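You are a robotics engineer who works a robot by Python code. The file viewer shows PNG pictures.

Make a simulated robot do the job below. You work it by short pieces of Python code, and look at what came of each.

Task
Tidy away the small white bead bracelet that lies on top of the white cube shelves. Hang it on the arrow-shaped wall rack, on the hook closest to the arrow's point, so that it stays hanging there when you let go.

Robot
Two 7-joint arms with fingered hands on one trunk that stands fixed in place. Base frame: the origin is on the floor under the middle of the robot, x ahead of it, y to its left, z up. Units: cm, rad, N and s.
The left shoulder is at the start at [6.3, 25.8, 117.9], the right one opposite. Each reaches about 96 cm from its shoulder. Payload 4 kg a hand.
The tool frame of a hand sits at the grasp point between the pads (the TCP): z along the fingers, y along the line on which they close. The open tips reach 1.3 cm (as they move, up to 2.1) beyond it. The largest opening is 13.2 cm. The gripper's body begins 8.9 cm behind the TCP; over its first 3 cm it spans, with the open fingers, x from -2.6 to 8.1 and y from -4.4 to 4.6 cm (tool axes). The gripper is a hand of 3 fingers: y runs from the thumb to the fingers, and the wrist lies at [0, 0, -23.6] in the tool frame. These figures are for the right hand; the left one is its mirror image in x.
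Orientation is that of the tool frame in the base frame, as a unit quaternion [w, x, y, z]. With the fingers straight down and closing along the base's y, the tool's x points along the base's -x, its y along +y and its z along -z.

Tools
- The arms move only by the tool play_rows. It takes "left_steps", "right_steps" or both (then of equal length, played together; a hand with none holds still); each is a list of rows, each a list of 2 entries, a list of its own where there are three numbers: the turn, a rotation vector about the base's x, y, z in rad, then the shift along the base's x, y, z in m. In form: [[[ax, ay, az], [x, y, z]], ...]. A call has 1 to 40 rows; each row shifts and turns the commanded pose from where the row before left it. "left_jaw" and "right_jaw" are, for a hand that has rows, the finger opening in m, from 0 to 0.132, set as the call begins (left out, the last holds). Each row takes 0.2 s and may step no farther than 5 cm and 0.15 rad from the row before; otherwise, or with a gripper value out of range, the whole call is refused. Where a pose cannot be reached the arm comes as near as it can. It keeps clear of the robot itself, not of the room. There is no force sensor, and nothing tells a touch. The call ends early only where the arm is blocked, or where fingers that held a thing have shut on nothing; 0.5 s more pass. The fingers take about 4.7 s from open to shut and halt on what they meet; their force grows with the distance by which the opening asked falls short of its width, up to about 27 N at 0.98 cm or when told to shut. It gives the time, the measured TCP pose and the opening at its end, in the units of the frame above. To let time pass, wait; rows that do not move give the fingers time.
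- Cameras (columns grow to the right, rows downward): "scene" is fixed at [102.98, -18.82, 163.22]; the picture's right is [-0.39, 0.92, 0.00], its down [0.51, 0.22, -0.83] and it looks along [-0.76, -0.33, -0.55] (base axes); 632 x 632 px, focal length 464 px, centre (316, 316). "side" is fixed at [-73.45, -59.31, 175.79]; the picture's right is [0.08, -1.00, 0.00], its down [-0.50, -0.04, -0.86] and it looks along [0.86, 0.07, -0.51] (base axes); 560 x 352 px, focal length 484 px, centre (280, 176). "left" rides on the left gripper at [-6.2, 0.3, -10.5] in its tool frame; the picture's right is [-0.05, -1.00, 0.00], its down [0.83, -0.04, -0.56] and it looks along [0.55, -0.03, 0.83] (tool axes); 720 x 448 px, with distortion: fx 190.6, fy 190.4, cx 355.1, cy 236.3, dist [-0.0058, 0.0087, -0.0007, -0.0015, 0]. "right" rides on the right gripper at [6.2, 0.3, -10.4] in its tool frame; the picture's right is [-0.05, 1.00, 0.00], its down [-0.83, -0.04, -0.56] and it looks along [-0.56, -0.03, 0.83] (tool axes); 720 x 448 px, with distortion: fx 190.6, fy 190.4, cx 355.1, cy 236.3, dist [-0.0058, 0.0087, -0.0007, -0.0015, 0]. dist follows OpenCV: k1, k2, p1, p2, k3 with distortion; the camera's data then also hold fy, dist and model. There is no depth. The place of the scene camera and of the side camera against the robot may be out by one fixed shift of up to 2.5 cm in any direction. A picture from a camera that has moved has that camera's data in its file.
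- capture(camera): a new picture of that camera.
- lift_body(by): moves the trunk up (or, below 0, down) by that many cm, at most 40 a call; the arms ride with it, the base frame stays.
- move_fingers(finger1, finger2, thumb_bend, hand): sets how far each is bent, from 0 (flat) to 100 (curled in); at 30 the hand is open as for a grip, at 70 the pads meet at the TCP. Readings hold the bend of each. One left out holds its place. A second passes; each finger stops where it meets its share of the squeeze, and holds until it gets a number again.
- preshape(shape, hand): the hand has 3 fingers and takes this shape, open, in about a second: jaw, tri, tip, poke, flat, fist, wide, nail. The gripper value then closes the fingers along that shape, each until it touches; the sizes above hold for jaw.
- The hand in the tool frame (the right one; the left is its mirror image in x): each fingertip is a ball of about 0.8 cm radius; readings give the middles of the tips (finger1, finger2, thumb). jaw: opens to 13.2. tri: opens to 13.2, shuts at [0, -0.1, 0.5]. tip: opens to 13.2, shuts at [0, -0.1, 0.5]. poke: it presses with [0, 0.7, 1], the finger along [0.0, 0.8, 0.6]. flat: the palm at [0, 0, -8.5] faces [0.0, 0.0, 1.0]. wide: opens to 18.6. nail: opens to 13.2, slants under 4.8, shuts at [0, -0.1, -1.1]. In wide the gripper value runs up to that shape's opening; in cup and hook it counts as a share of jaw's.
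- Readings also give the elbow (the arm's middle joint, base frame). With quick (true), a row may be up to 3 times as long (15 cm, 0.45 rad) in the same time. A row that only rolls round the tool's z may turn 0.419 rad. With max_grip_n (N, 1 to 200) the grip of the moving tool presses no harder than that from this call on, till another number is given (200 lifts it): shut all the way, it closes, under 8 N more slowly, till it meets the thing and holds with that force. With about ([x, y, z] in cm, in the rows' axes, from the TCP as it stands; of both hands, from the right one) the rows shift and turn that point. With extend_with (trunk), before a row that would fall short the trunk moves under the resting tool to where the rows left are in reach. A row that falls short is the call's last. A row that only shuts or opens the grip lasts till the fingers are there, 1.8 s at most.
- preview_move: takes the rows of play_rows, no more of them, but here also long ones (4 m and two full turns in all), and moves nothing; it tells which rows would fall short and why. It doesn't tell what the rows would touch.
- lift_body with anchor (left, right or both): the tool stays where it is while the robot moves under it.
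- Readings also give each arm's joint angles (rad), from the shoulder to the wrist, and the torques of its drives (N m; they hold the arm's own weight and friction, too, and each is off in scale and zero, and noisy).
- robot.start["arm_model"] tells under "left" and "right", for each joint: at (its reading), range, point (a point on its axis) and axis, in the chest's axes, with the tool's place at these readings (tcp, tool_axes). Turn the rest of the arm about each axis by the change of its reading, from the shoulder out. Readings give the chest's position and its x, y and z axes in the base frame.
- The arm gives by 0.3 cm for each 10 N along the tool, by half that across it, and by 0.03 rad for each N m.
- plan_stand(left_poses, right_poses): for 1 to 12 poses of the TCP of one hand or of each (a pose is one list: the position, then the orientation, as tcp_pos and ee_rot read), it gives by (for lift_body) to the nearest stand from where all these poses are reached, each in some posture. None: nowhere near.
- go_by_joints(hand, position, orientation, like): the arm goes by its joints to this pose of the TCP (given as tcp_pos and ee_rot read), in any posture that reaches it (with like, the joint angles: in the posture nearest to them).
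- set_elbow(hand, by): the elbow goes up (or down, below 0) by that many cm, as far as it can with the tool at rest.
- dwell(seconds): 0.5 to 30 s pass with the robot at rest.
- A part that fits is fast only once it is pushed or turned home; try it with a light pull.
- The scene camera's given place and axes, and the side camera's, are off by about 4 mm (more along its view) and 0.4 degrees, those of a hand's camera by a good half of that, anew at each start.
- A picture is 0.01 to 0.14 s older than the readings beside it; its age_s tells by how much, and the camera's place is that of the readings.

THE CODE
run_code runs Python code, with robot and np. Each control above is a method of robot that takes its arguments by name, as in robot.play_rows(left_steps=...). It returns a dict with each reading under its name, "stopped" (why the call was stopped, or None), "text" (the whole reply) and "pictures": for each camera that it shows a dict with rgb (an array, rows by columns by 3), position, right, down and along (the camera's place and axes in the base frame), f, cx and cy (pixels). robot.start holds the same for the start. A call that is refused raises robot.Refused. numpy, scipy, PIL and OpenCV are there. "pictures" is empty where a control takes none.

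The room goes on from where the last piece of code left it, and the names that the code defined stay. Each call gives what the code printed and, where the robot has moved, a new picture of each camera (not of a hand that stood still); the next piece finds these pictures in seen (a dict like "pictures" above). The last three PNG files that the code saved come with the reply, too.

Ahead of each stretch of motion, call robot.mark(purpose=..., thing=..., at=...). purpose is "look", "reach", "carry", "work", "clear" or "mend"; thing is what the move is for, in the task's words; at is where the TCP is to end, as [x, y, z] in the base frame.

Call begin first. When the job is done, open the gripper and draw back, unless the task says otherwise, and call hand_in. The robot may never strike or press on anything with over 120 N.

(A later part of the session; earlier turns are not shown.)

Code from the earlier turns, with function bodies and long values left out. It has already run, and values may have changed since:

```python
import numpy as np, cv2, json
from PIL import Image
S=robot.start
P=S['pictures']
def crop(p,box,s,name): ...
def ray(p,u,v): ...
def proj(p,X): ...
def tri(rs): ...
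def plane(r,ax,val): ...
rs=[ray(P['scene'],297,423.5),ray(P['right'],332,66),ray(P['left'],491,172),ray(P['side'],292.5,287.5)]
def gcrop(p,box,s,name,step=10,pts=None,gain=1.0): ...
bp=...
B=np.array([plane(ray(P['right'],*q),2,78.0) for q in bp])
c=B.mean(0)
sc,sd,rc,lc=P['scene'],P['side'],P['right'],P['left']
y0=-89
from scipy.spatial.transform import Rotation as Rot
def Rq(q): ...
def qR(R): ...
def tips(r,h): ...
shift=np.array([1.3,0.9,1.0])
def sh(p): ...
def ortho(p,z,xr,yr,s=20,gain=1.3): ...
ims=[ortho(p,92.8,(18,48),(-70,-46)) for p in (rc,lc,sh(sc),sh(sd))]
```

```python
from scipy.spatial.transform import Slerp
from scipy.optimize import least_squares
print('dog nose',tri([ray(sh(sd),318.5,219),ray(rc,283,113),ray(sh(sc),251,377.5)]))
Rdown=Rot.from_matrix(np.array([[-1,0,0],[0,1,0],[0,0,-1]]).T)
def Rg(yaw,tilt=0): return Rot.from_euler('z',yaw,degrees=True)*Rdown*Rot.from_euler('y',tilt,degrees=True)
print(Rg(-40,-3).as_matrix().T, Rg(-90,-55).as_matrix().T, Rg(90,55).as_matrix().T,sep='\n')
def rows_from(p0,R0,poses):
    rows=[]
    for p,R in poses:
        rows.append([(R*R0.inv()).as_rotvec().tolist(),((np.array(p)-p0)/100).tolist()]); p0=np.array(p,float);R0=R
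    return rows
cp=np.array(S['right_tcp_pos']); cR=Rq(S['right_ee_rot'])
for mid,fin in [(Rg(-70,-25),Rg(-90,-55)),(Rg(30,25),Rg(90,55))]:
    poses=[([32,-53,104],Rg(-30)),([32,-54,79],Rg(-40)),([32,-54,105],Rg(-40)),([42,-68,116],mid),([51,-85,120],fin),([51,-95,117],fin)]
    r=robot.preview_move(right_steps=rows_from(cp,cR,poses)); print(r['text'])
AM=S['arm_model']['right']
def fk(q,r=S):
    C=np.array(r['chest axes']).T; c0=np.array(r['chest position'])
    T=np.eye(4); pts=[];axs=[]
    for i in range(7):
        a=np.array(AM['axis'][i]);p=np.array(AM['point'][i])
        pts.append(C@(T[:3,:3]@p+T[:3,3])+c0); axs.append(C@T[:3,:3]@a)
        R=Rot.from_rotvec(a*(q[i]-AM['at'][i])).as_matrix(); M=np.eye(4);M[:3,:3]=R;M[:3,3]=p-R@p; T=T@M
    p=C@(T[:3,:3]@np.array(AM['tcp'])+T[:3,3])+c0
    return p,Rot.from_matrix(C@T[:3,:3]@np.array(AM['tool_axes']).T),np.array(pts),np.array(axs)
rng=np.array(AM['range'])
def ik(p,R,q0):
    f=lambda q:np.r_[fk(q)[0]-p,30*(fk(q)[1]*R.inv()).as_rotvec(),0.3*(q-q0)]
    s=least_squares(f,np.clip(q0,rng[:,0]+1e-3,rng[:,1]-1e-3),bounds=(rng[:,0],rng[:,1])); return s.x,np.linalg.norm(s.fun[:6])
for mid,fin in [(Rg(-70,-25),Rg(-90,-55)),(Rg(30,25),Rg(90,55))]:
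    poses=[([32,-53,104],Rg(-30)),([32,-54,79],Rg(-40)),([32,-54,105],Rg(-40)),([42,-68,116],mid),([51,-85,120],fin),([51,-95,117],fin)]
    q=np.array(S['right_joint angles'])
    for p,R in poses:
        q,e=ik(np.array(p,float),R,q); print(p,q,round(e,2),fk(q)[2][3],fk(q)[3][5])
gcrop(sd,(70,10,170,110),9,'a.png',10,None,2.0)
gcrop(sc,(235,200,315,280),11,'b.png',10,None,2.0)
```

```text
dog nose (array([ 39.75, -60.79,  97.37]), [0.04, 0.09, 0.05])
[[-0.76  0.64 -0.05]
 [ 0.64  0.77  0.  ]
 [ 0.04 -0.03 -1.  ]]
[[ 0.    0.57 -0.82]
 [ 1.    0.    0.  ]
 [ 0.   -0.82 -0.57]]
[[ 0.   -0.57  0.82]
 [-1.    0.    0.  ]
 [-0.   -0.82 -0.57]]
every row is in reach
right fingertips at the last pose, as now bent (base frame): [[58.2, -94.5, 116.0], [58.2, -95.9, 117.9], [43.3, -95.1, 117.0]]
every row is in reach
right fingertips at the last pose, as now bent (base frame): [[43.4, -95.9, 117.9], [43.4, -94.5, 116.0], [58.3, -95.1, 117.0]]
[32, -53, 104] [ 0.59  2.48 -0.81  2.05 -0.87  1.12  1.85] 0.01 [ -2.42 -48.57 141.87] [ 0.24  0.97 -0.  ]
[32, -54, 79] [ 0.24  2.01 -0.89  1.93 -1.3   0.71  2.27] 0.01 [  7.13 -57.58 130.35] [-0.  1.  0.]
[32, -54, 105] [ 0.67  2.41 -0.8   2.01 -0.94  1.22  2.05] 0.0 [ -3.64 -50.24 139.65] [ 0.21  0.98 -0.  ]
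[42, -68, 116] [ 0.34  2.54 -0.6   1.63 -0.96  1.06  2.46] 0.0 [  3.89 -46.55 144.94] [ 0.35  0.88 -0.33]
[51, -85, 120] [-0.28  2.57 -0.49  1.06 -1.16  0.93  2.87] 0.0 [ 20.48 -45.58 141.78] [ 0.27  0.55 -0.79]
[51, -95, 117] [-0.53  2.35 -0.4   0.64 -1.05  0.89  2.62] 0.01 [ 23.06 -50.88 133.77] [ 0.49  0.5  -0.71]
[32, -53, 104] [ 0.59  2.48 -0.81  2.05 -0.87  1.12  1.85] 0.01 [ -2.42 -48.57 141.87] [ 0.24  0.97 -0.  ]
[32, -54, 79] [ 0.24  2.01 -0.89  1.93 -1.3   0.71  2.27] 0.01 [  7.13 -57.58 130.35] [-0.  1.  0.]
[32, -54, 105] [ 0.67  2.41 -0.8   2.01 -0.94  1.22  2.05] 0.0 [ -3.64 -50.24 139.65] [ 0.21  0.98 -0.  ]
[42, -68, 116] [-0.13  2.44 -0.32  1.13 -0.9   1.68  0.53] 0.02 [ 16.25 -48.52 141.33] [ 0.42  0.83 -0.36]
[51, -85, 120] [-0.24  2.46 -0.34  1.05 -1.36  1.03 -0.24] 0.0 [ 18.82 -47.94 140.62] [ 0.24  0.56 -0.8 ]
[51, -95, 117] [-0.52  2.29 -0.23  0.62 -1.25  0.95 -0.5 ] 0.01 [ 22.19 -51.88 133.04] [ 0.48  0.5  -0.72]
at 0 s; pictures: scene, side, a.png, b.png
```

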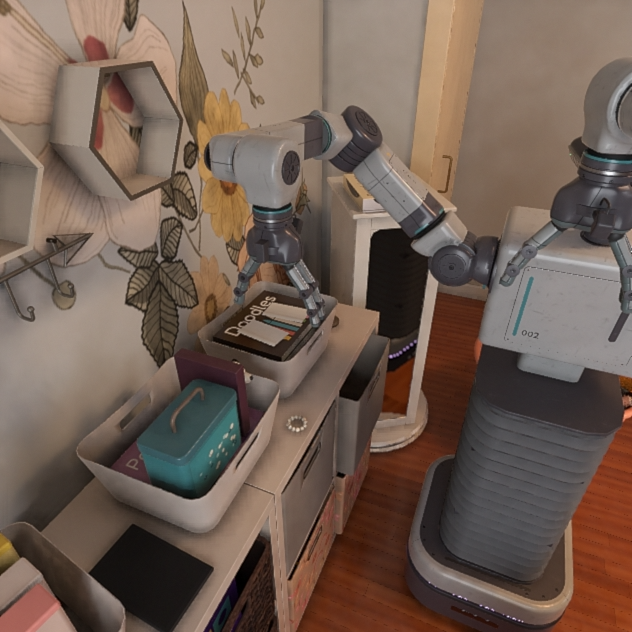

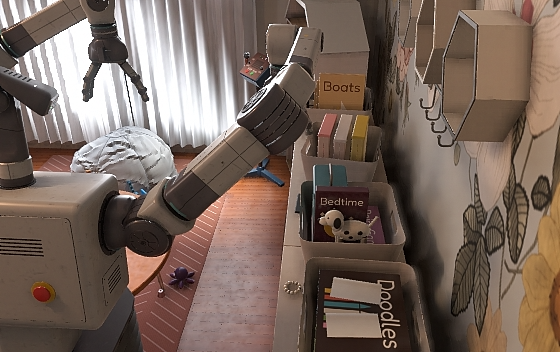

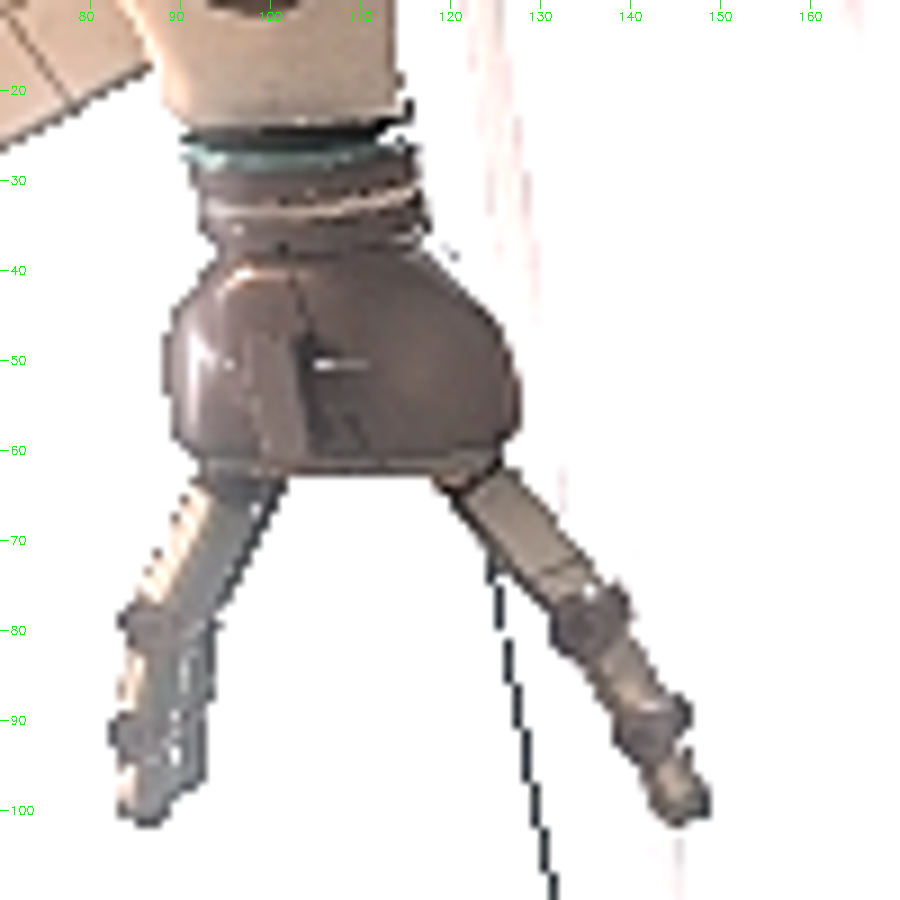

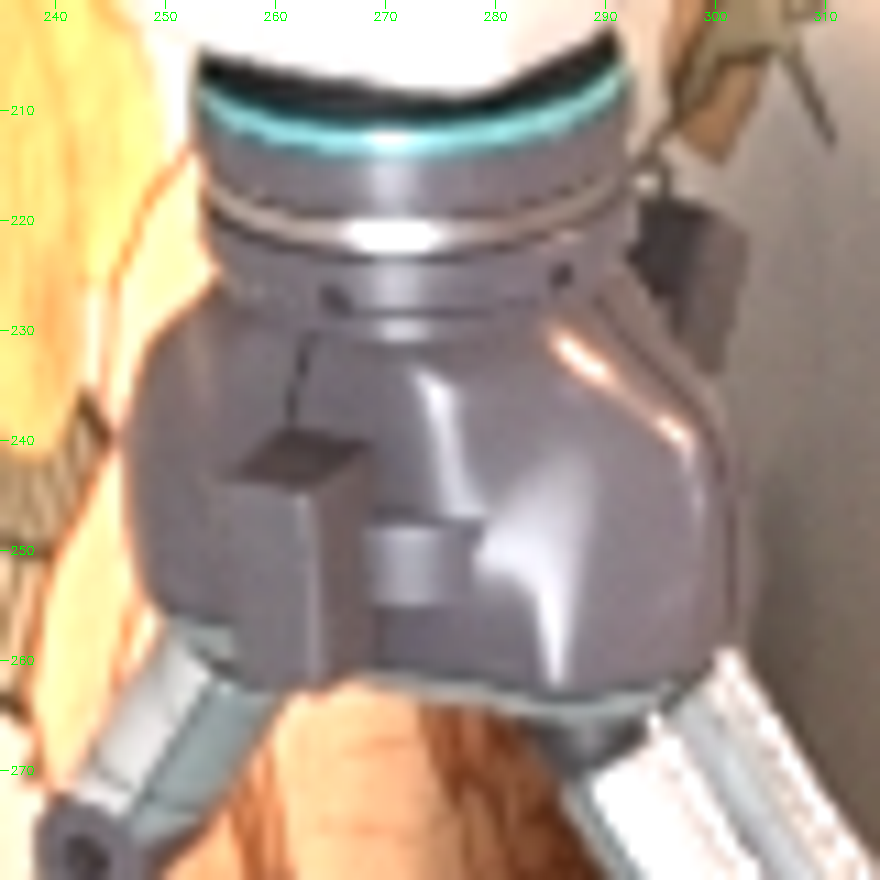

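```python
def ease(n):
    t=np.arange(1,n+1)/n; return 0.5-0.5*np.cos(np.pi*t)
def bez(Ps,t):
    Ps=[np.array(p,float) for p in Ps]
    while len(Ps)>1: Ps=[a*(1-t)+b*t for a,b in zip(Ps[:-1],Ps[1:])]
    return Ps[0]
def rint(R0,R1,t): return Rot.from_rotvec((R1*R0.inv()).as_rotvec()*t)*R0
log=[]
def show(r):
    for k in ['stopped','t','right_tcp_pos','right_ee_rot','right_width','right_bend','right_fingertips','right_joint angles','right_joint torques','right_elbow','chest position']: print(k,r.get(k))
def play(poses,**kw):
    global cp,cR
    r=robot.play_rows(right_steps=rows_from(cp,cR,poses),**kw)
    cp,cR=np.array(poses[-1][0],float),poses[-1][1]; log.append(r); show(r); return r
def path(ctrl,R1,n): return [(bez([cp]+ctrl,t),rint(cR,R1,t)) for t in ease(n)]
RG=Rg(0,-3)
tgt=[31.5,-54.0,88.0]
robot.mark(purpose='reach',thing='small white bead bracelet',at=[31.9,-54.05,79.0])
r=play(path([[31.0,-53.5,114],tgt],RG,14),right_jaw=0.07)
print(r['pictures'].keys())
```

```text
stopped None
t 4.0
right_tcp_pos [31.45, -53.9, 88.25]
right_ee_rot [0.026, 0.0, 1.0, 0.0]
right_width 6.95
right_bend [49.0, 49.0, 49.0]
right_fingertips [[1.13, 4.28, 0.51], [-1.19, 4.15, 0.51], [-0.05, -4.39, 0.4]]
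right_joint angles [0.792, 2.14, -1.143, 2.07, -1.332, 0.951, 1.541]
right_joint torques [2.71, 12.21, 5.85, -1.63, 0.66, 0.02, 0.03]
right_elbow [-2.16, -55.83, 131.42]
chest position [2.65, -0.36, 118.49]
dict_keys([])
at 4 s; pictures: scene, right, side
```

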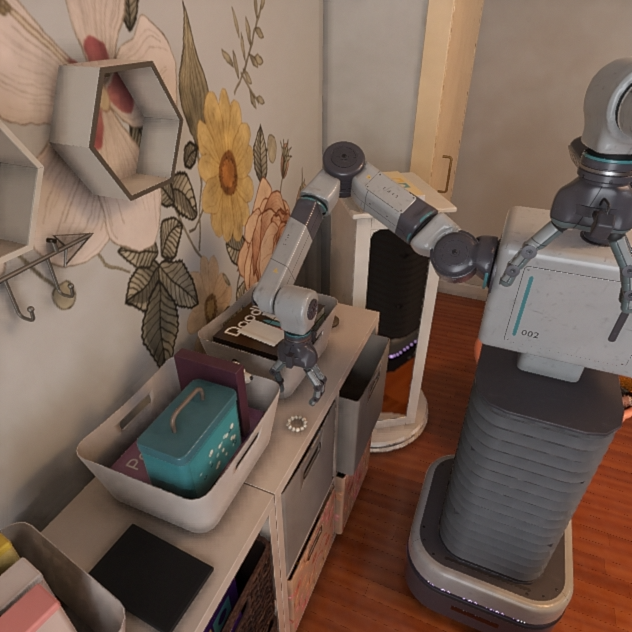

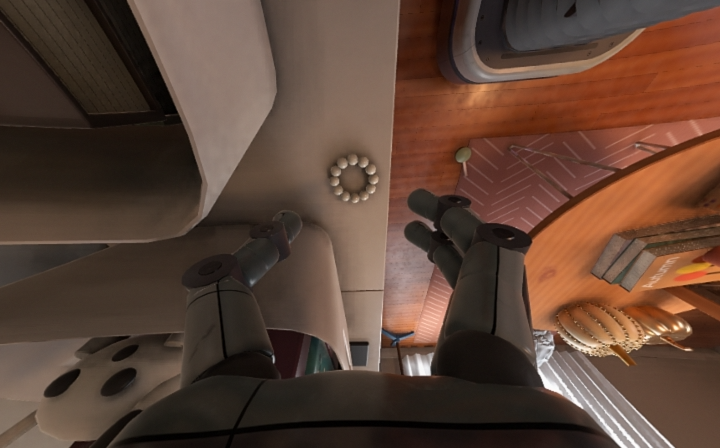

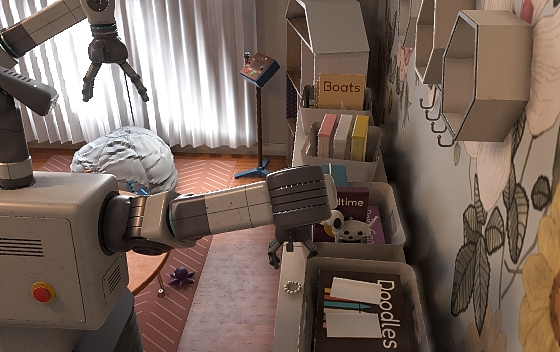

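```python
P1=dict(seen); r1=P1['right']; print({a:b for a,b in r1.items() if a!='rgb'})
gcrop(r1,(315,140,395,215),12,'a.png',10,None,1.6)
gcrop(P1['scene'],(250,320,350,440),9,'b.png',10,proj(sh(P1['scene']),tips(r,'right')),1.5)
```

```text
{'position': array([ 24.68, -53.64,  98.35]), 'right': array([ 0.05,  1.  , -0.  ]), 'down': array([ 0.8 , -0.04,  0.6 ]), 'along': array([ 0.6 , -0.03, -0.8 ]), 'f': 190.6, 'cx': 355.1, 'cy': 236.3, 'fy': 190.4, 'dist': array([-0.01,  0.01, -0.  , -0.  ,  0.  ]), 'model': 'radial', 'age_s': 0.107}
at 4 s; pictures: a.png, b.png
```

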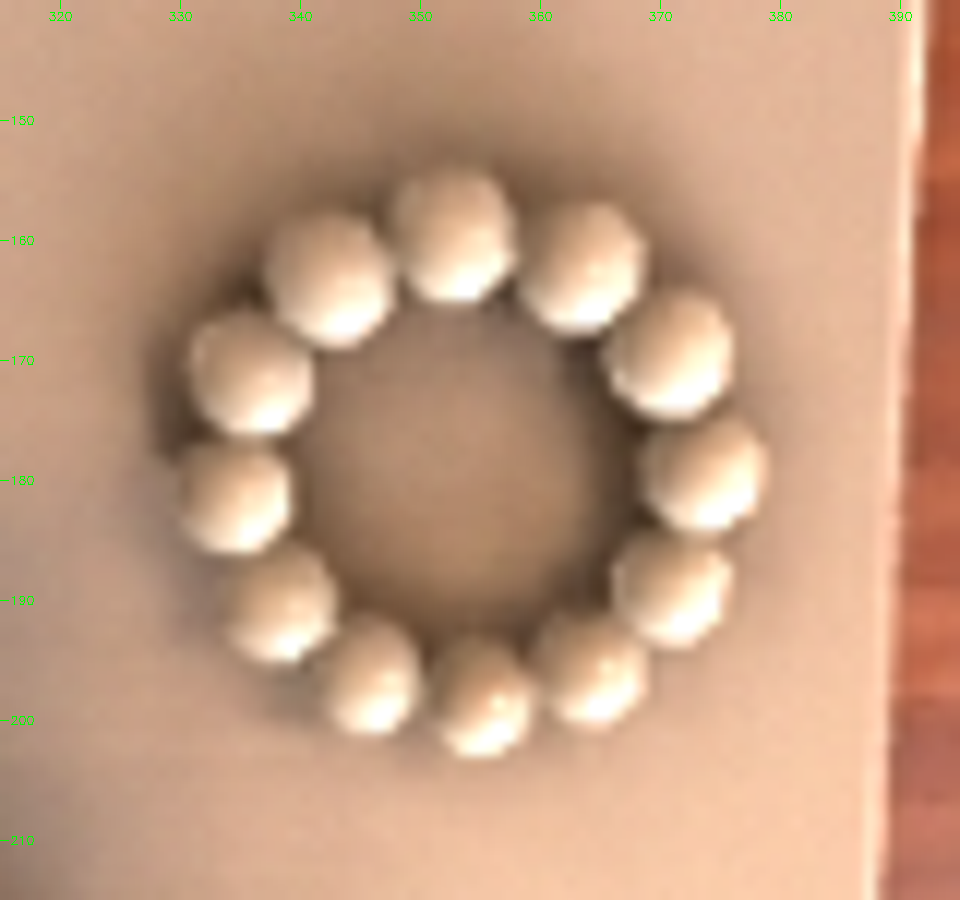

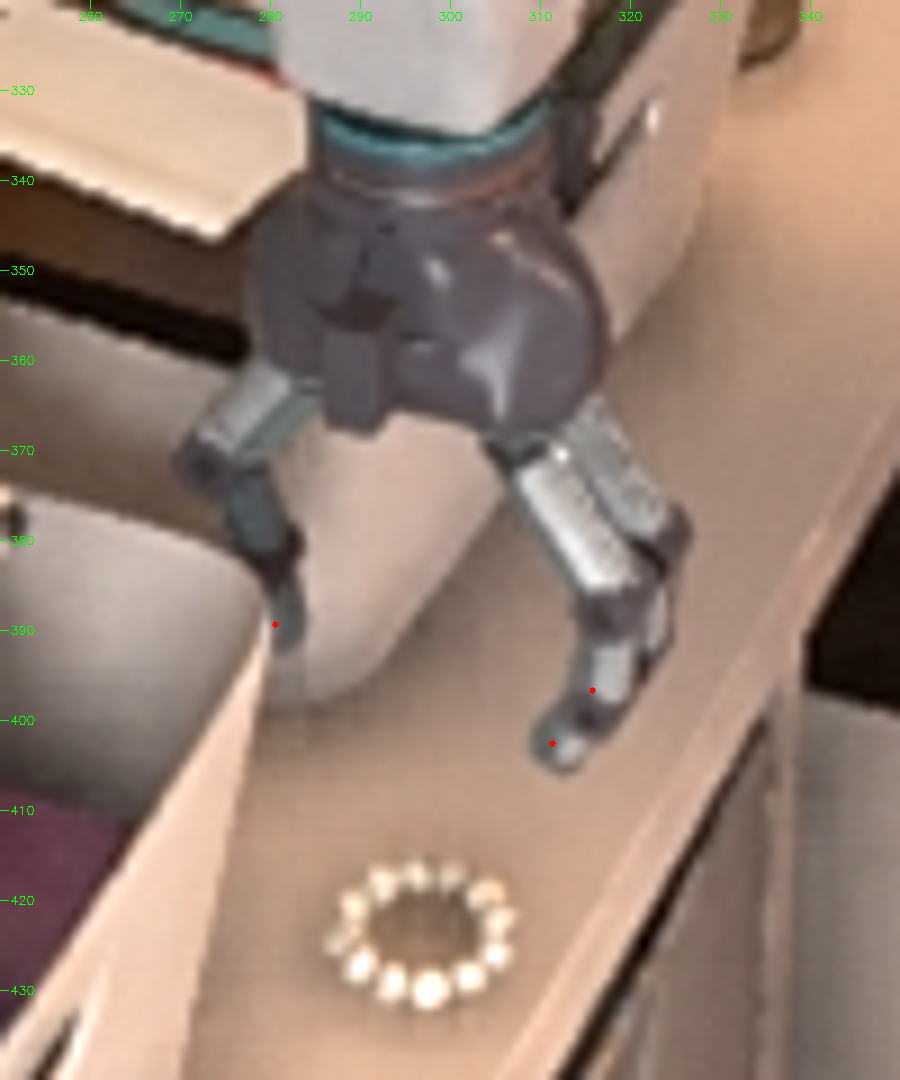

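```python
bp1=np.array([(453,235),(581,266),(671,354),(704,471),(672,587),(592,671),(481,699),(368,677),(280,603),(234,493),(251,373),(329,279)])/12+[315,140]
for off in (0,0.5):
    T=np.array([tri([ray(rc,*(a-off)),ray(r1,*(b-off))])[0] for a,b in zip(bp,bp1)])
    print(off,T.mean(0),T.std(0))
    for z in (77.5,78,78.5):
        A=np.array([plane(ray(rc,*(q-off)),2,z) for q in bp]);B=np.array([plane(ray(r1,*(q-off)),2,z) for q in bp1])
        print(z,A.mean(0),B.mean(0),np.linalg.norm(A-A.mean(0),axis=1).mean(),np.linalg.norm(B-B.mean(0),axis=1).mean(), plane(ray(lc,492-off,172.3-off),2,z))
B=np.array([plane(ray(r1,*(q-0.5)),2,78) for q in bp1]);d=B-B.mean(0);print(np.degrees(np.arctan2(d[:,1],d[:,0])),np.linalg.norm(d,axis=1))
gcrop(r1,(330,270,400,310),14,'a.png',10,None,1.6)
gcrop(rc,(320,145,370,180),16,'b.png',10,None,1.3)
gcrop(r1,(250,170,470,270),5,'c.png',10,proj(r1,tips(r,'right'))+0.5,2.2)
```

```text
0 [ 32.08 -54.08  78.35] [1.51 1.49 0.07]
77.5 [ 31.95 -54.08  77.5 ] [ 32.4  -54.17  77.5 ] 2.161698170508333 2.2030486364174595 [ 31.52 -54.83  77.5 ]
78 [ 32.02 -54.03  78.  ] [ 32.22 -54.16  78.  ] 2.1420105733270187 2.150217733865483 [ 31.63 -54.47  78.  ]
78.5 [ 32.09 -53.99  78.5 ] [ 32.03 -54.15  78.5 ] 2.1223229761457048 2.097386831313503 [ 31.75 -54.11  78.5 ]
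0.5 [ 32.   -54.15  78.41] [1.5  1.49 0.08]
77.5 [ 31.87 -54.17  77.5 ] [ 32.34 -54.23  77.5 ] 2.157793150954291 2.1977085585696527 [ 31.67 -54.59  77.5 ]
78 [ 31.94 -54.13  78.  ] [ 32.16 -54.21  78.  ] 2.138141118614089 2.1450057154384847 [ 31.79 -54.23  78.  ]
78.5 [ 32.01 -54.09  78.5 ] [ 31.97 -54.2   78.5 ] 2.1184890862738857 2.0923028723073194 [ 31.9  -53.87  78.5 ]
[-179.88  149.81  119.98   90.04   59.43   29.59    0.03  -29.99  -59.88
  -90.37 -120.34 -149.45] [2.16 2.14 2.13 2.14 2.14 2.18 2.14 2.14 2.12 2.14 2.15 2.15]
at 4 s; pictures: a.png, b.png, c.png
```

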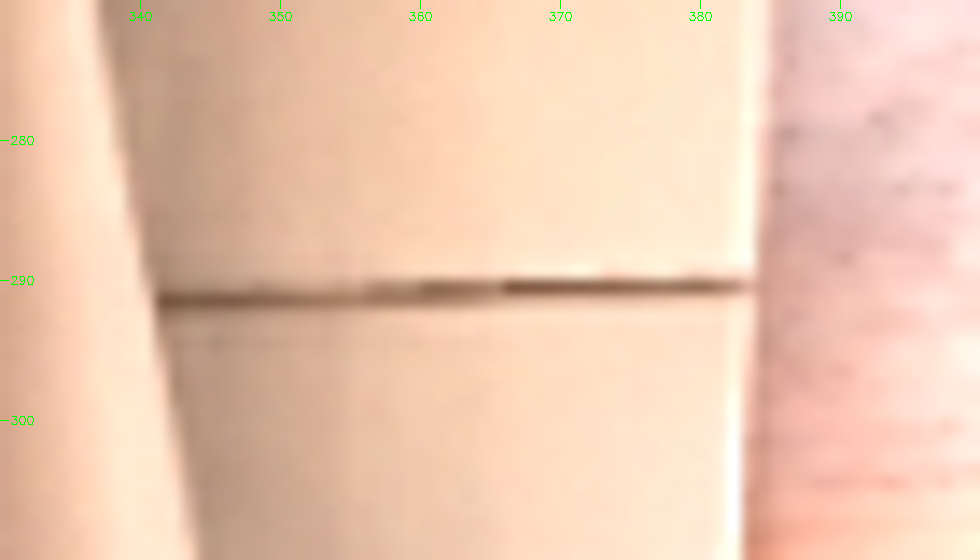

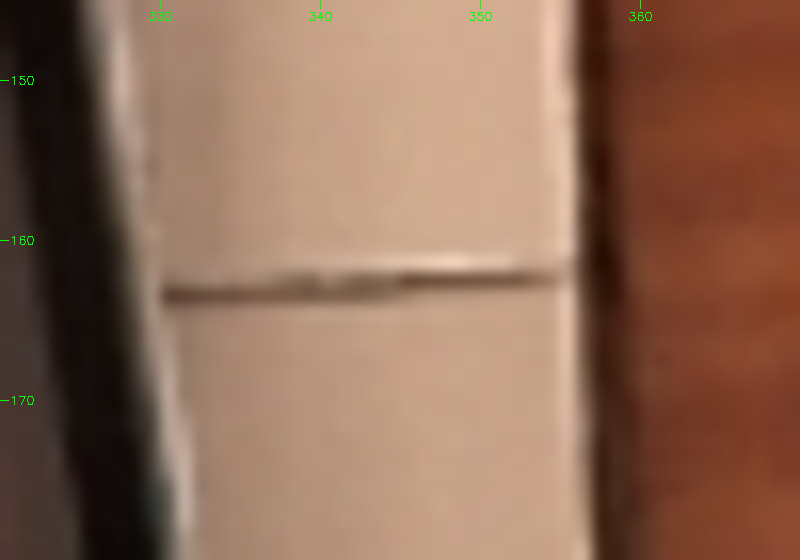

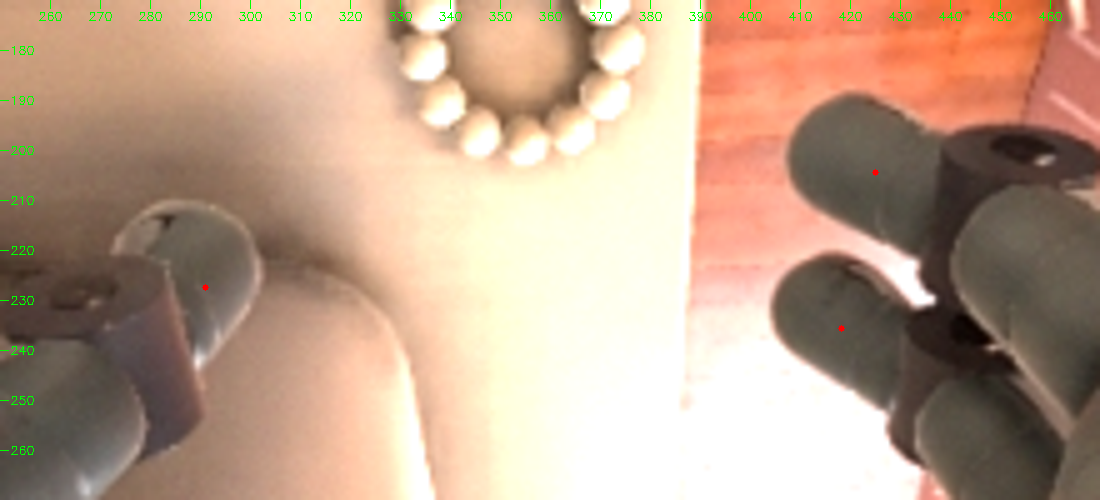

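```python
print('seam',tri([ray(rc,355.0,161.7),ray(r1,383.3,289.8)]))
r=play(path([[31.95,-54.0,80.3]],RG,7))
```

```text
seam (array([ 51.68, -50.21,  77.78]), [0.01, 0.01])
stopped None
t 5.6
right_tcp_pos [31.83, -53.88, 80.67]
right_ee_rot [0.026, 0.0, 1.0, 0.0]
right_width 6.95
right_bend [49.0, 49.0, 49.0]
right_fingertips [[1.13, 4.28, 0.51], [-1.19, 4.15, 0.51], [-0.05, -4.39, 0.4]]
right_joint angles [0.7, 1.991, -1.199, 1.995, -1.454, 0.824, 1.613]
right_joint torques [4.35, 14.22, 5.45, -0.57, 0.53, -0.15, -0.05]
right_elbow [1.41, -57.98, 128.37]
chest position [2.67, -0.38, 118.48]
at 6 s; pictures: scene, right, side
```

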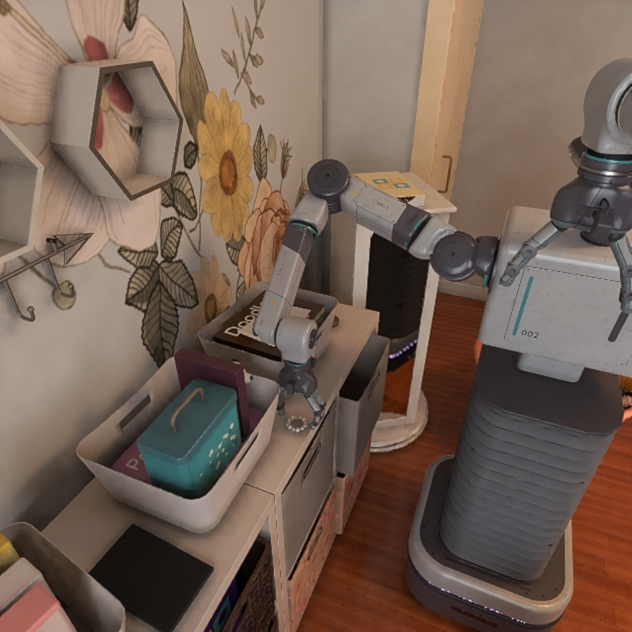

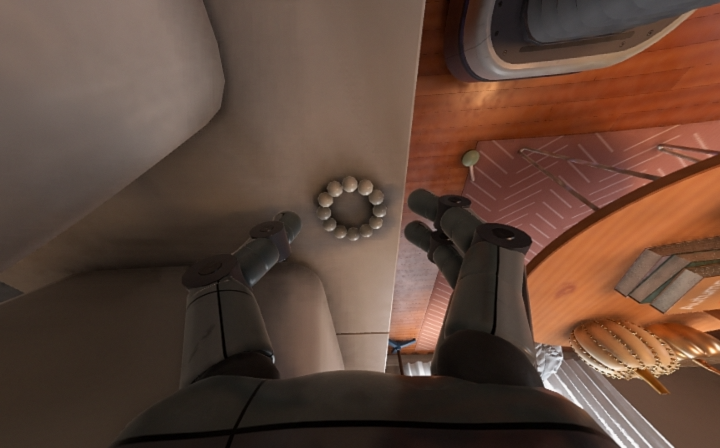

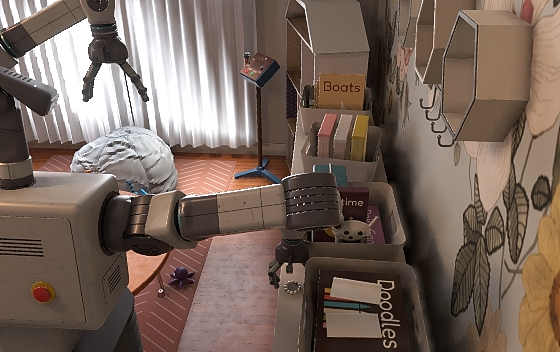

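```python
P2=dict(seen); r2=P2['right']; R2=r
gcrop(r2,(305,165,400,250),11,'a.png',10,None,1.9)
gcrop(P2['scene'],(250,330,350,450),9,'b.png',10,None,1.7)
gcrop(P2['side'],(255,220,335,305),11,'c.png',10,None,1.9)
```

```text
at 6 s; pictures: a.png, b.png, c.png
```

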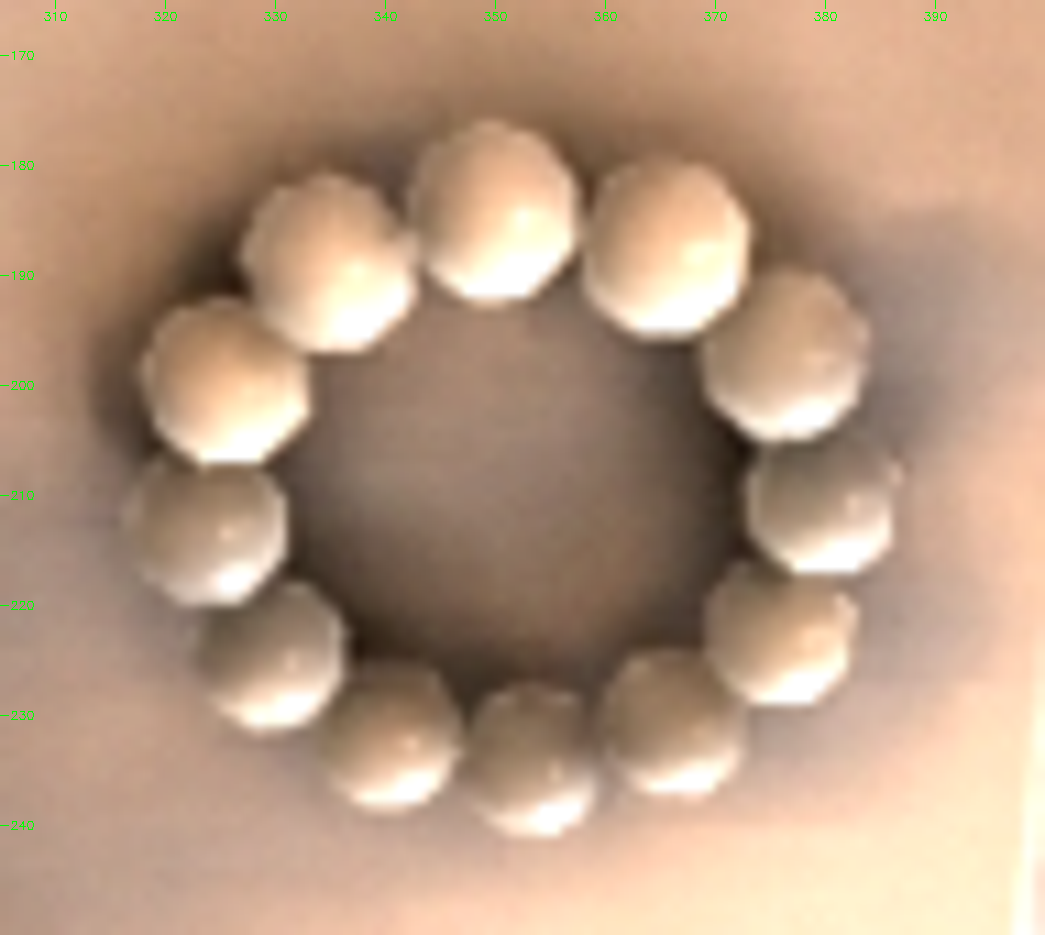

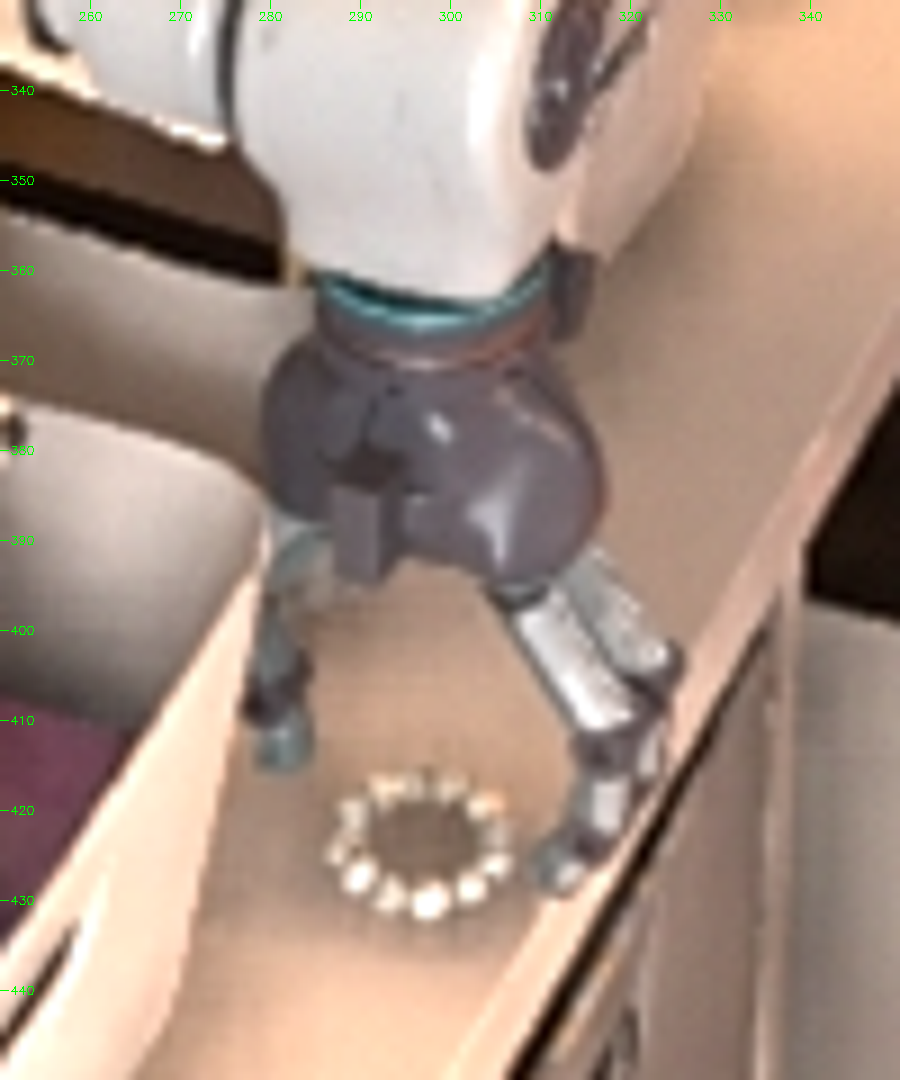

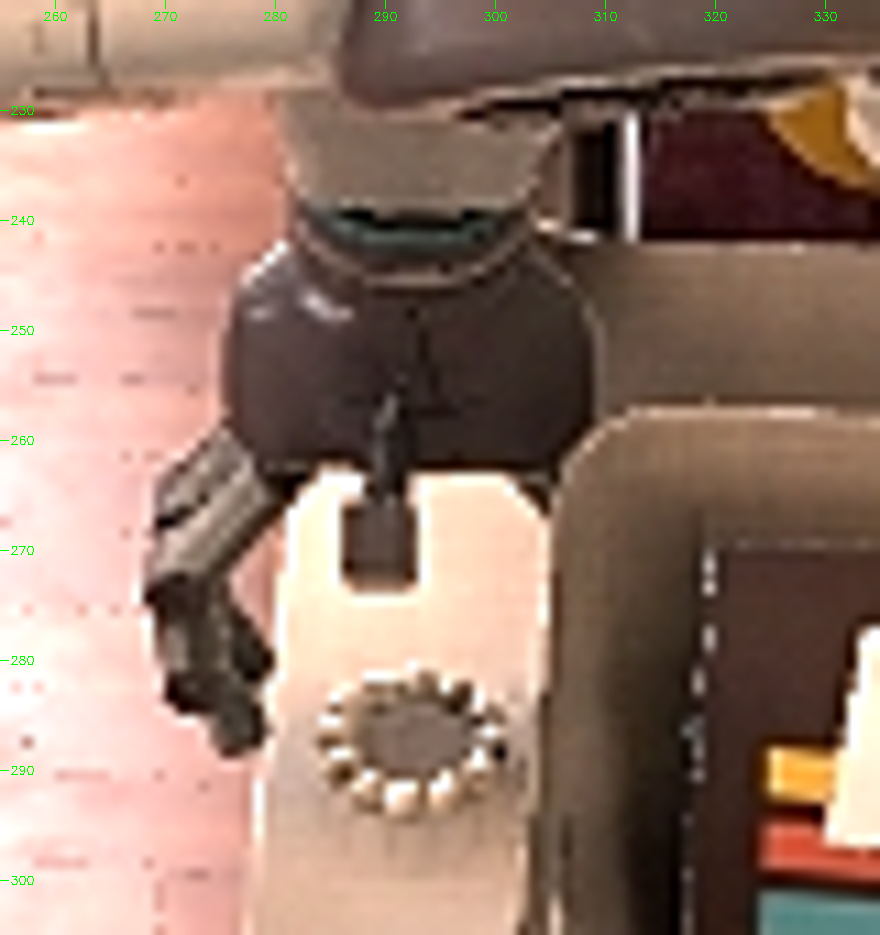

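```python
bp2=np.array([(493,211),(666,249),(785,355),(824,496),(781,631),(673,724),(531,761),(388,736),(272,654),(207,526),(226,380),(330,264)])/11+[305,165]
T=np.array([tri([ray(r2,*(a-.5)),ray(r1,*(b-.5))])[0] for a,b in zip(bp2,bp1)]);print(T.mean(0),T.std(0))
T=np.array([tri([ray(r2,*(a-.5)),ray(rc,*(b-.5))])[0] for a,b in zip(bp2,bp)]);print(T.mean(0),T.std(0))
for z in (78,78.2,78.4,78.6):
    A=np.array([plane(ray(r2,*(q-.5)),2,z) for q in bp2]);B=np.array([plane(ray(r1,*(q-.5)),2,z) for q in bp1])
    print(z,A.mean(0),B.mean(0),np.linalg.norm(A-A.mean(0),axis=1).mean(),np.linalg.norm(B-B.mean(0),axis=1).mean())
print(tips(R2,'right'))
# fixed cameras: ring relative to finger tips
s2,d2=P2['scene'],P2['side']
tp=tips(R2,'right')
def reloc(p,X,uv):
    o,d=ray(p,*uv); q=dict(p); e=X-o; q['position']=o+(e-d*(e@d)); return q
s2c=reloc(sh(s2),(tp[1]+tp[2])/2,((250+558/9+250+284/9)/2,(330+868/9+330+745/9)/2))
d2c=reloc(sh(d2),tp[0],(255+238/11,220+728/11))
print(s2c['position']-s2['position'],d2c['position']-d2['position'])
print(tri([ray(s2c,250+421/9,330+844/9),ray(d2c,255+413/11,220+741/11)]))
```

```text
[ 32.2  -54.21  77.87] [1.53 1.52 0.08]
[ 31.98 -54.15  78.28] [1.51 1.49 0.07]
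78 [ 32.13 -54.21  78.  ] [ 32.16 -54.21  78.  ] 2.141171178830193 2.1450057154384847
78.2 [ 32.02 -54.2   78.2 ] [ 32.08 -54.21  78.2 ] 2.1077414961006027 2.1239245781860183
78.4 [ 31.91 -54.19  78.4 ] [ 32.01 -54.2   78.4 ] 2.0743118133710126 2.1028434409335515
78.6 [ 31.8  -54.18  78.6 ] [ 31.94 -54.19  78.6 ] 2.040882130641426 2.0817623036810864
[[ 30.73 -49.6   80.1 ]
 [ 33.04 -49.73  80.22]
 [ 31.9  -58.27  80.27]]
[1.41 0.69 0.99] [1.48 0.99 1.2 ]
(array([ 32.26, -54.11,  78.54]), [0.03, 0.03])
at 6 s; pictures: none, as the robot has not moved
```

```python
r=play(path([cp+[0.3,-0.2,-1.75]],RG,4))
```

```text
stopped None
t 6.7
right_tcp_pos [32.04, -53.98, 79.34]
right_ee_rot [0.027, 0.0, 1.0, -0.006]
right_width 6.89
right_bend [49.0, 49.0, 49.0]
right_fingertips [[1.23, 4.37, 0.53], [-1.19, 4.15, 0.51], [-0.05, -4.39, 0.4]]
right_joint angles [0.679, 1.953, -1.197, 1.969, -1.491, 0.81, 1.639]
right_joint torques [2.48, 11.86, 2.91, -0.92, 0.29, 0.05, -0.06]
right_elbow [2.11, -58.35, 127.3]
chest position [2.58, -0.08, 118.47]
at 7 s; pictures: scene, right, side
```

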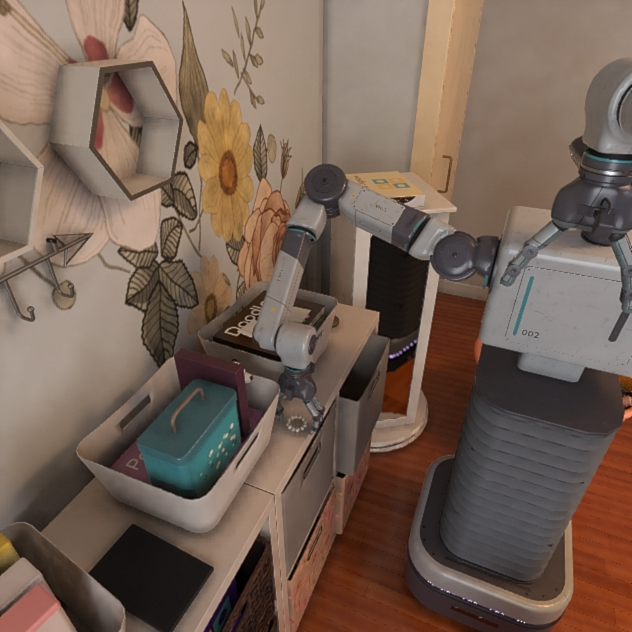

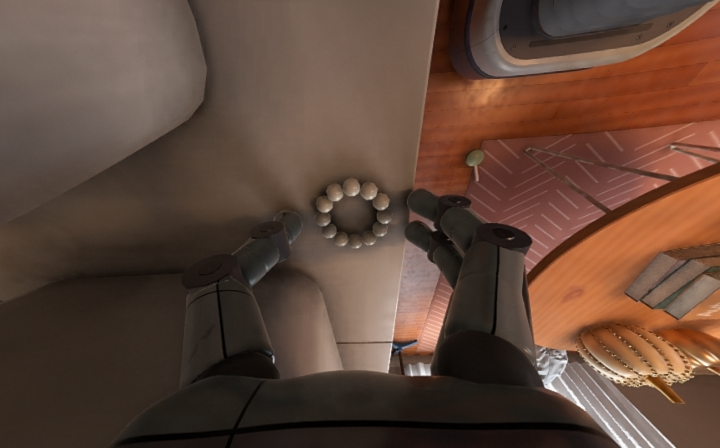

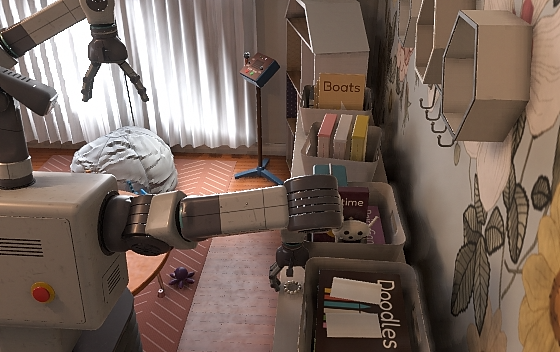

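```python
R3=r;P3=dict(seen)
p=cp+[0,0,0.45]
r=play([(p,RG)]*7,right_jaw=0.04,max_grip_n=6)
```

```text
stopped None
t 8.1
right_tcp_pos [32.01, -53.96, 79.34]
right_ee_rot [0.026, 0.0, 1.0, 0.0]
right_width 5.6
right_bend [52.0, 52.0, 54.0]
right_fingertips [[1.21, 3.81, 0.46], [-1.21, 3.77, 0.51], [-0.03, -3.36, 0.35]]
right_joint angles [0.717, 1.948, -1.225, 1.967, -1.484, 0.824, 1.623]
right_joint torques [4.47, 15.3, 5.31, -2.55, -0.06, -0.04, -0.02]
right_elbow [2.01, -58.5, 126.8]
chest position [2.56, -0.3, 118.64]
at 8 s; pictures: scene, right, side
```

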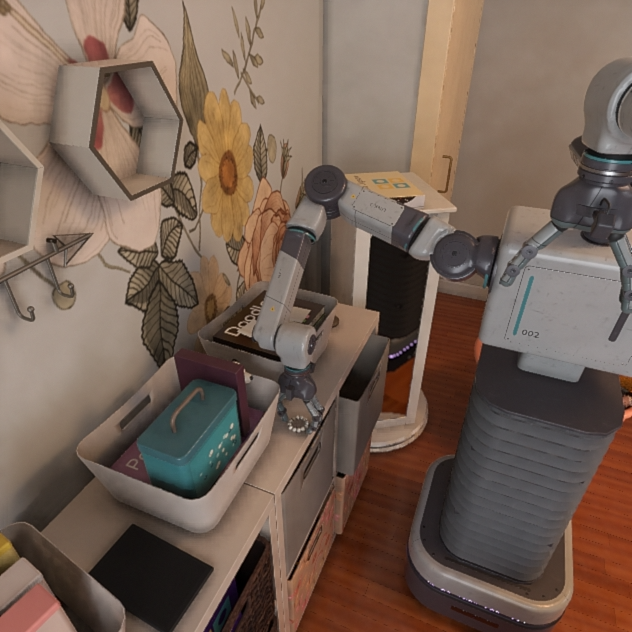

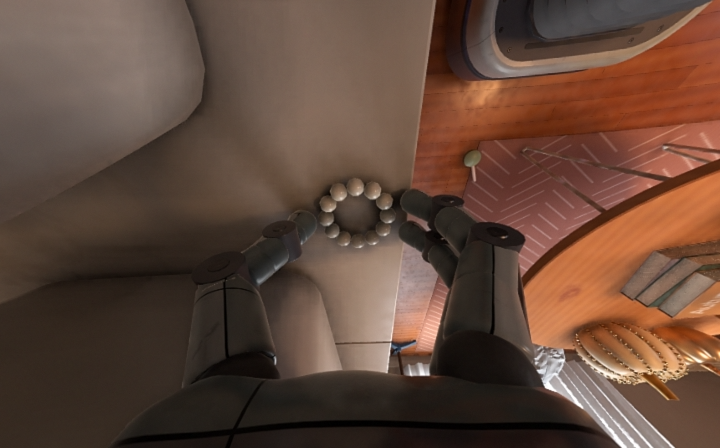

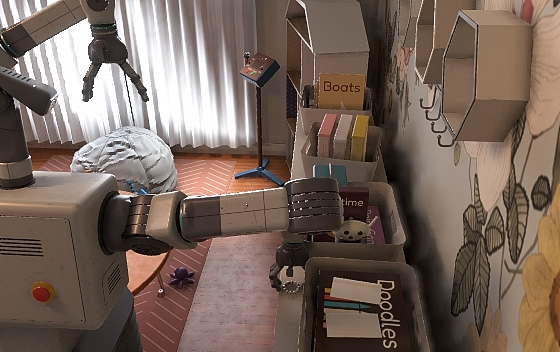

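```python
print(r['text'])
c=robot.capture(camera='right'); print(c['text'])
gcrop(c['pictures']['right'],(270,160,460,270),6,'a.png',10,None,2.0)
```

```text
t: 8.1
left_tcp_pos: [40.74, -8.18, 132.13]
left_ee_rot: [-0.001, 0.001, 1.0, 0.001]
left_width: 13.18
left_shape: jaw
left_bend: [30.0, 30.0, 30.0]
left_fingertips: [[-1.21, 7.46, 0.43], [1.2, 7.36, 0.48], [0.02, -7.44, 0.36]]
left_joint angles: [2.365, 0.054, -1.381, 1.115, -1.047, 2.009, -0.326]
left_joint torques: [17.66, 4.79, 6.28, -4.3, 0.77, -0.03, -0.2]
left_elbow: [33.21, 24.74, 138.76]
right_tcp_pos: [32.01, -53.96, 79.34]
right_ee_rot: [0.026, 0.0, 1.0, 0.0]
right_width: 5.6
right_shape: jaw
right_bend: [52.0, 52.0, 54.0]
right_fingertips: [[1.21, 3.81, 0.46], [-1.21, 3.77, 0.51], [-0.03, -3.36, 0.35]]
right_joint angles: [0.717, 1.948, -1.225, 1.967, -1.484, 0.824, 1.623]
right_joint torques: [4.47, 15.3, 5.31, -2.55, -0.06, -0.04, -0.02]
right_elbow: [2.01, -58.5, 126.8]
right joints allow a turn about the tool's z of: [1.396, -4.538]
trunk travel left (down, up): [-21.3, 24.8]
chest position: [2.56, -0.3, 118.64]
chest axes: [[0.9872, 0.0003, -0.1597], [0.0, 1.0, 0.0019], [0.1597, -0.0019, 0.9872]]
taken
at 8 s; pictures: a.png
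```

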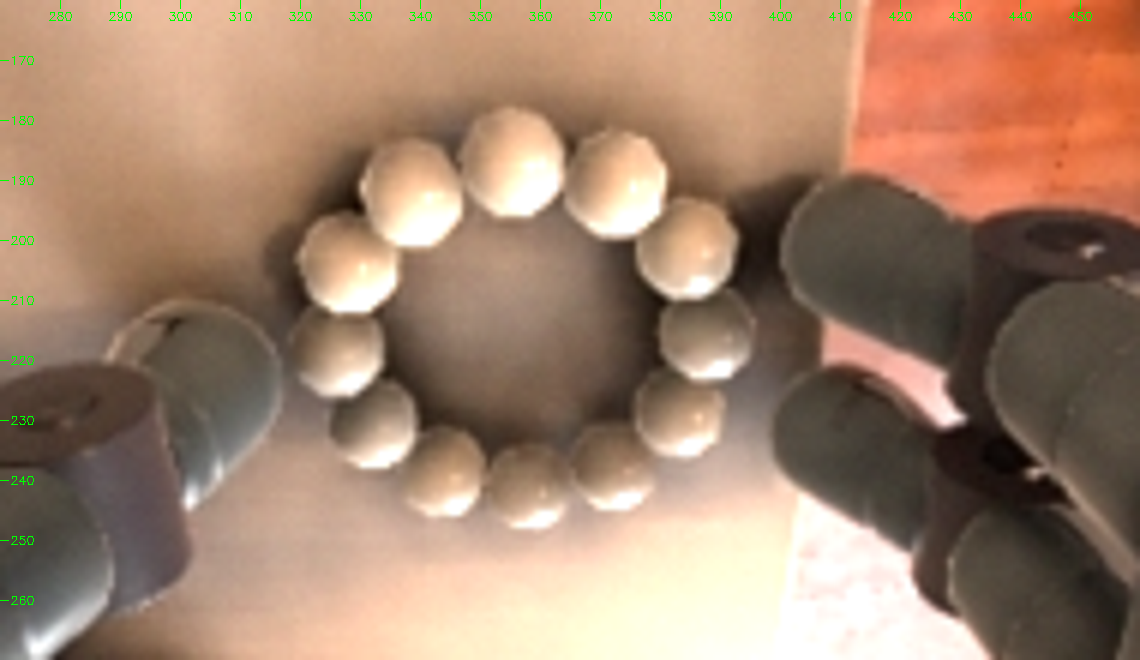

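```python
RG2=Rot.from_rotvec([0.014,0,0])*RG
p=cp+[0,0,0.1]
r=play([(p,RG2)]*4)
```

```text
stopped None
t 9.0
right_tcp_pos [32.05, -54.04, 79.44]
right_ee_rot [0.028, -0.001, 1.0, 0.006]
right_width 5.42
right_bend [51.0, 54.0, 54.0]
right_fingertips [[1.12, 3.9, 0.51], [-1.19, 3.38, 0.44], [0.11, -3.26, 0.3]]
right_joint angles [0.723, 1.951, -1.236, 1.962, -1.463, 0.815, 1.602]
right_joint torques [4.55, 15.16, 5.35, -2.15, 0.32, -0.2, -0.18]
right_elbow [1.85, -58.44, 126.75]
chest position [2.56, -0.32, 118.64]
at 9 s; pictures: scene, side
```

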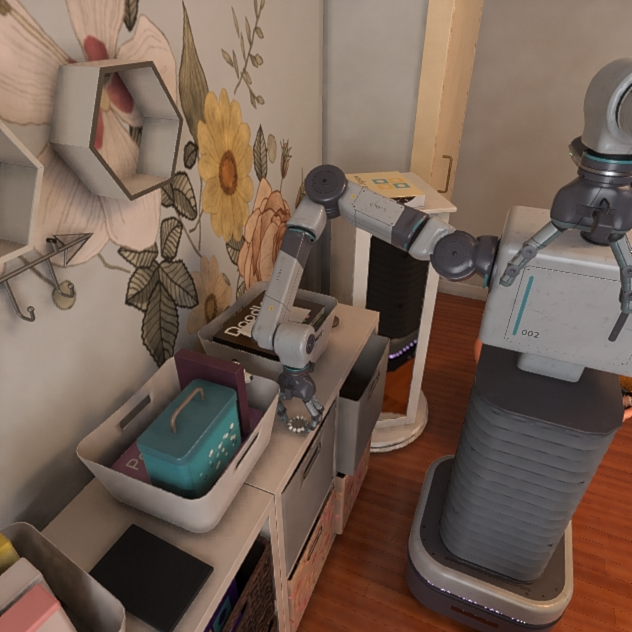

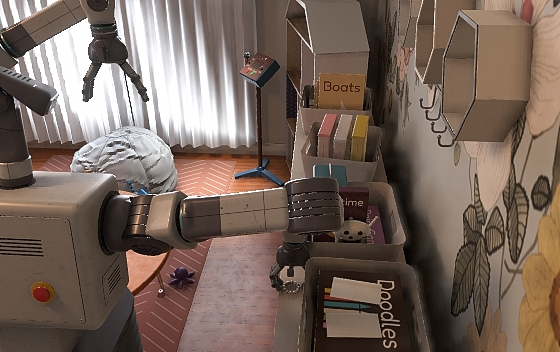

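```python
gcrop(seen['right'],(270,160,460,270),6,'a.png',10,None,2.0)
```

```text
at 9 s; pictures: a.png
```

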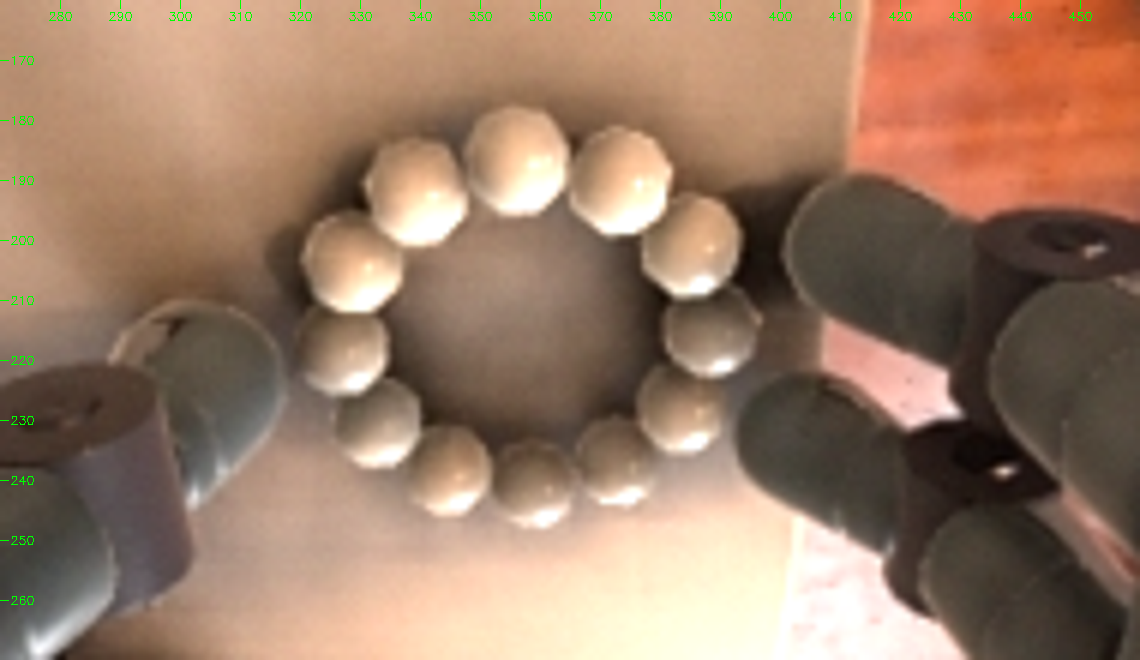

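```python
RG3=Rot.from_rotvec([0.018,0,0])*Rg(0,-2)
p=cp+[0,0,0.09]
r=play([(p,RG3)]*4)
c=robot.capture(camera='right')
gcrop(c['pictures']['right'],(270,160,460,270),6,'a.png',10,None,2.0)
```

```text
stopped None
t 10.4
right_tcp_pos [32.02, -53.99, 79.53]
right_ee_rot [0.018, 0.0, 1.0, 0.01]
right_width 4.44
right_bend [56.0, 56.0, 57.0]
right_fingertips [[1.17, 3.15, 0.51], [-1.21, 3.1, 0.48], [0.04, -2.98, 0.38]]
right_joint angles [0.721, 1.946, -1.227, 1.95, -1.445, 0.843, 1.588]
right_joint torques [3.95, 13.57, 5.22, -0.89, 0.54, 0.09, -0.03]
right_elbow [2.04, -58.63, 126.74]
chest position [2.56, -0.35, 118.65]
at 10 s; pictures: scene, right, side, a.png
```

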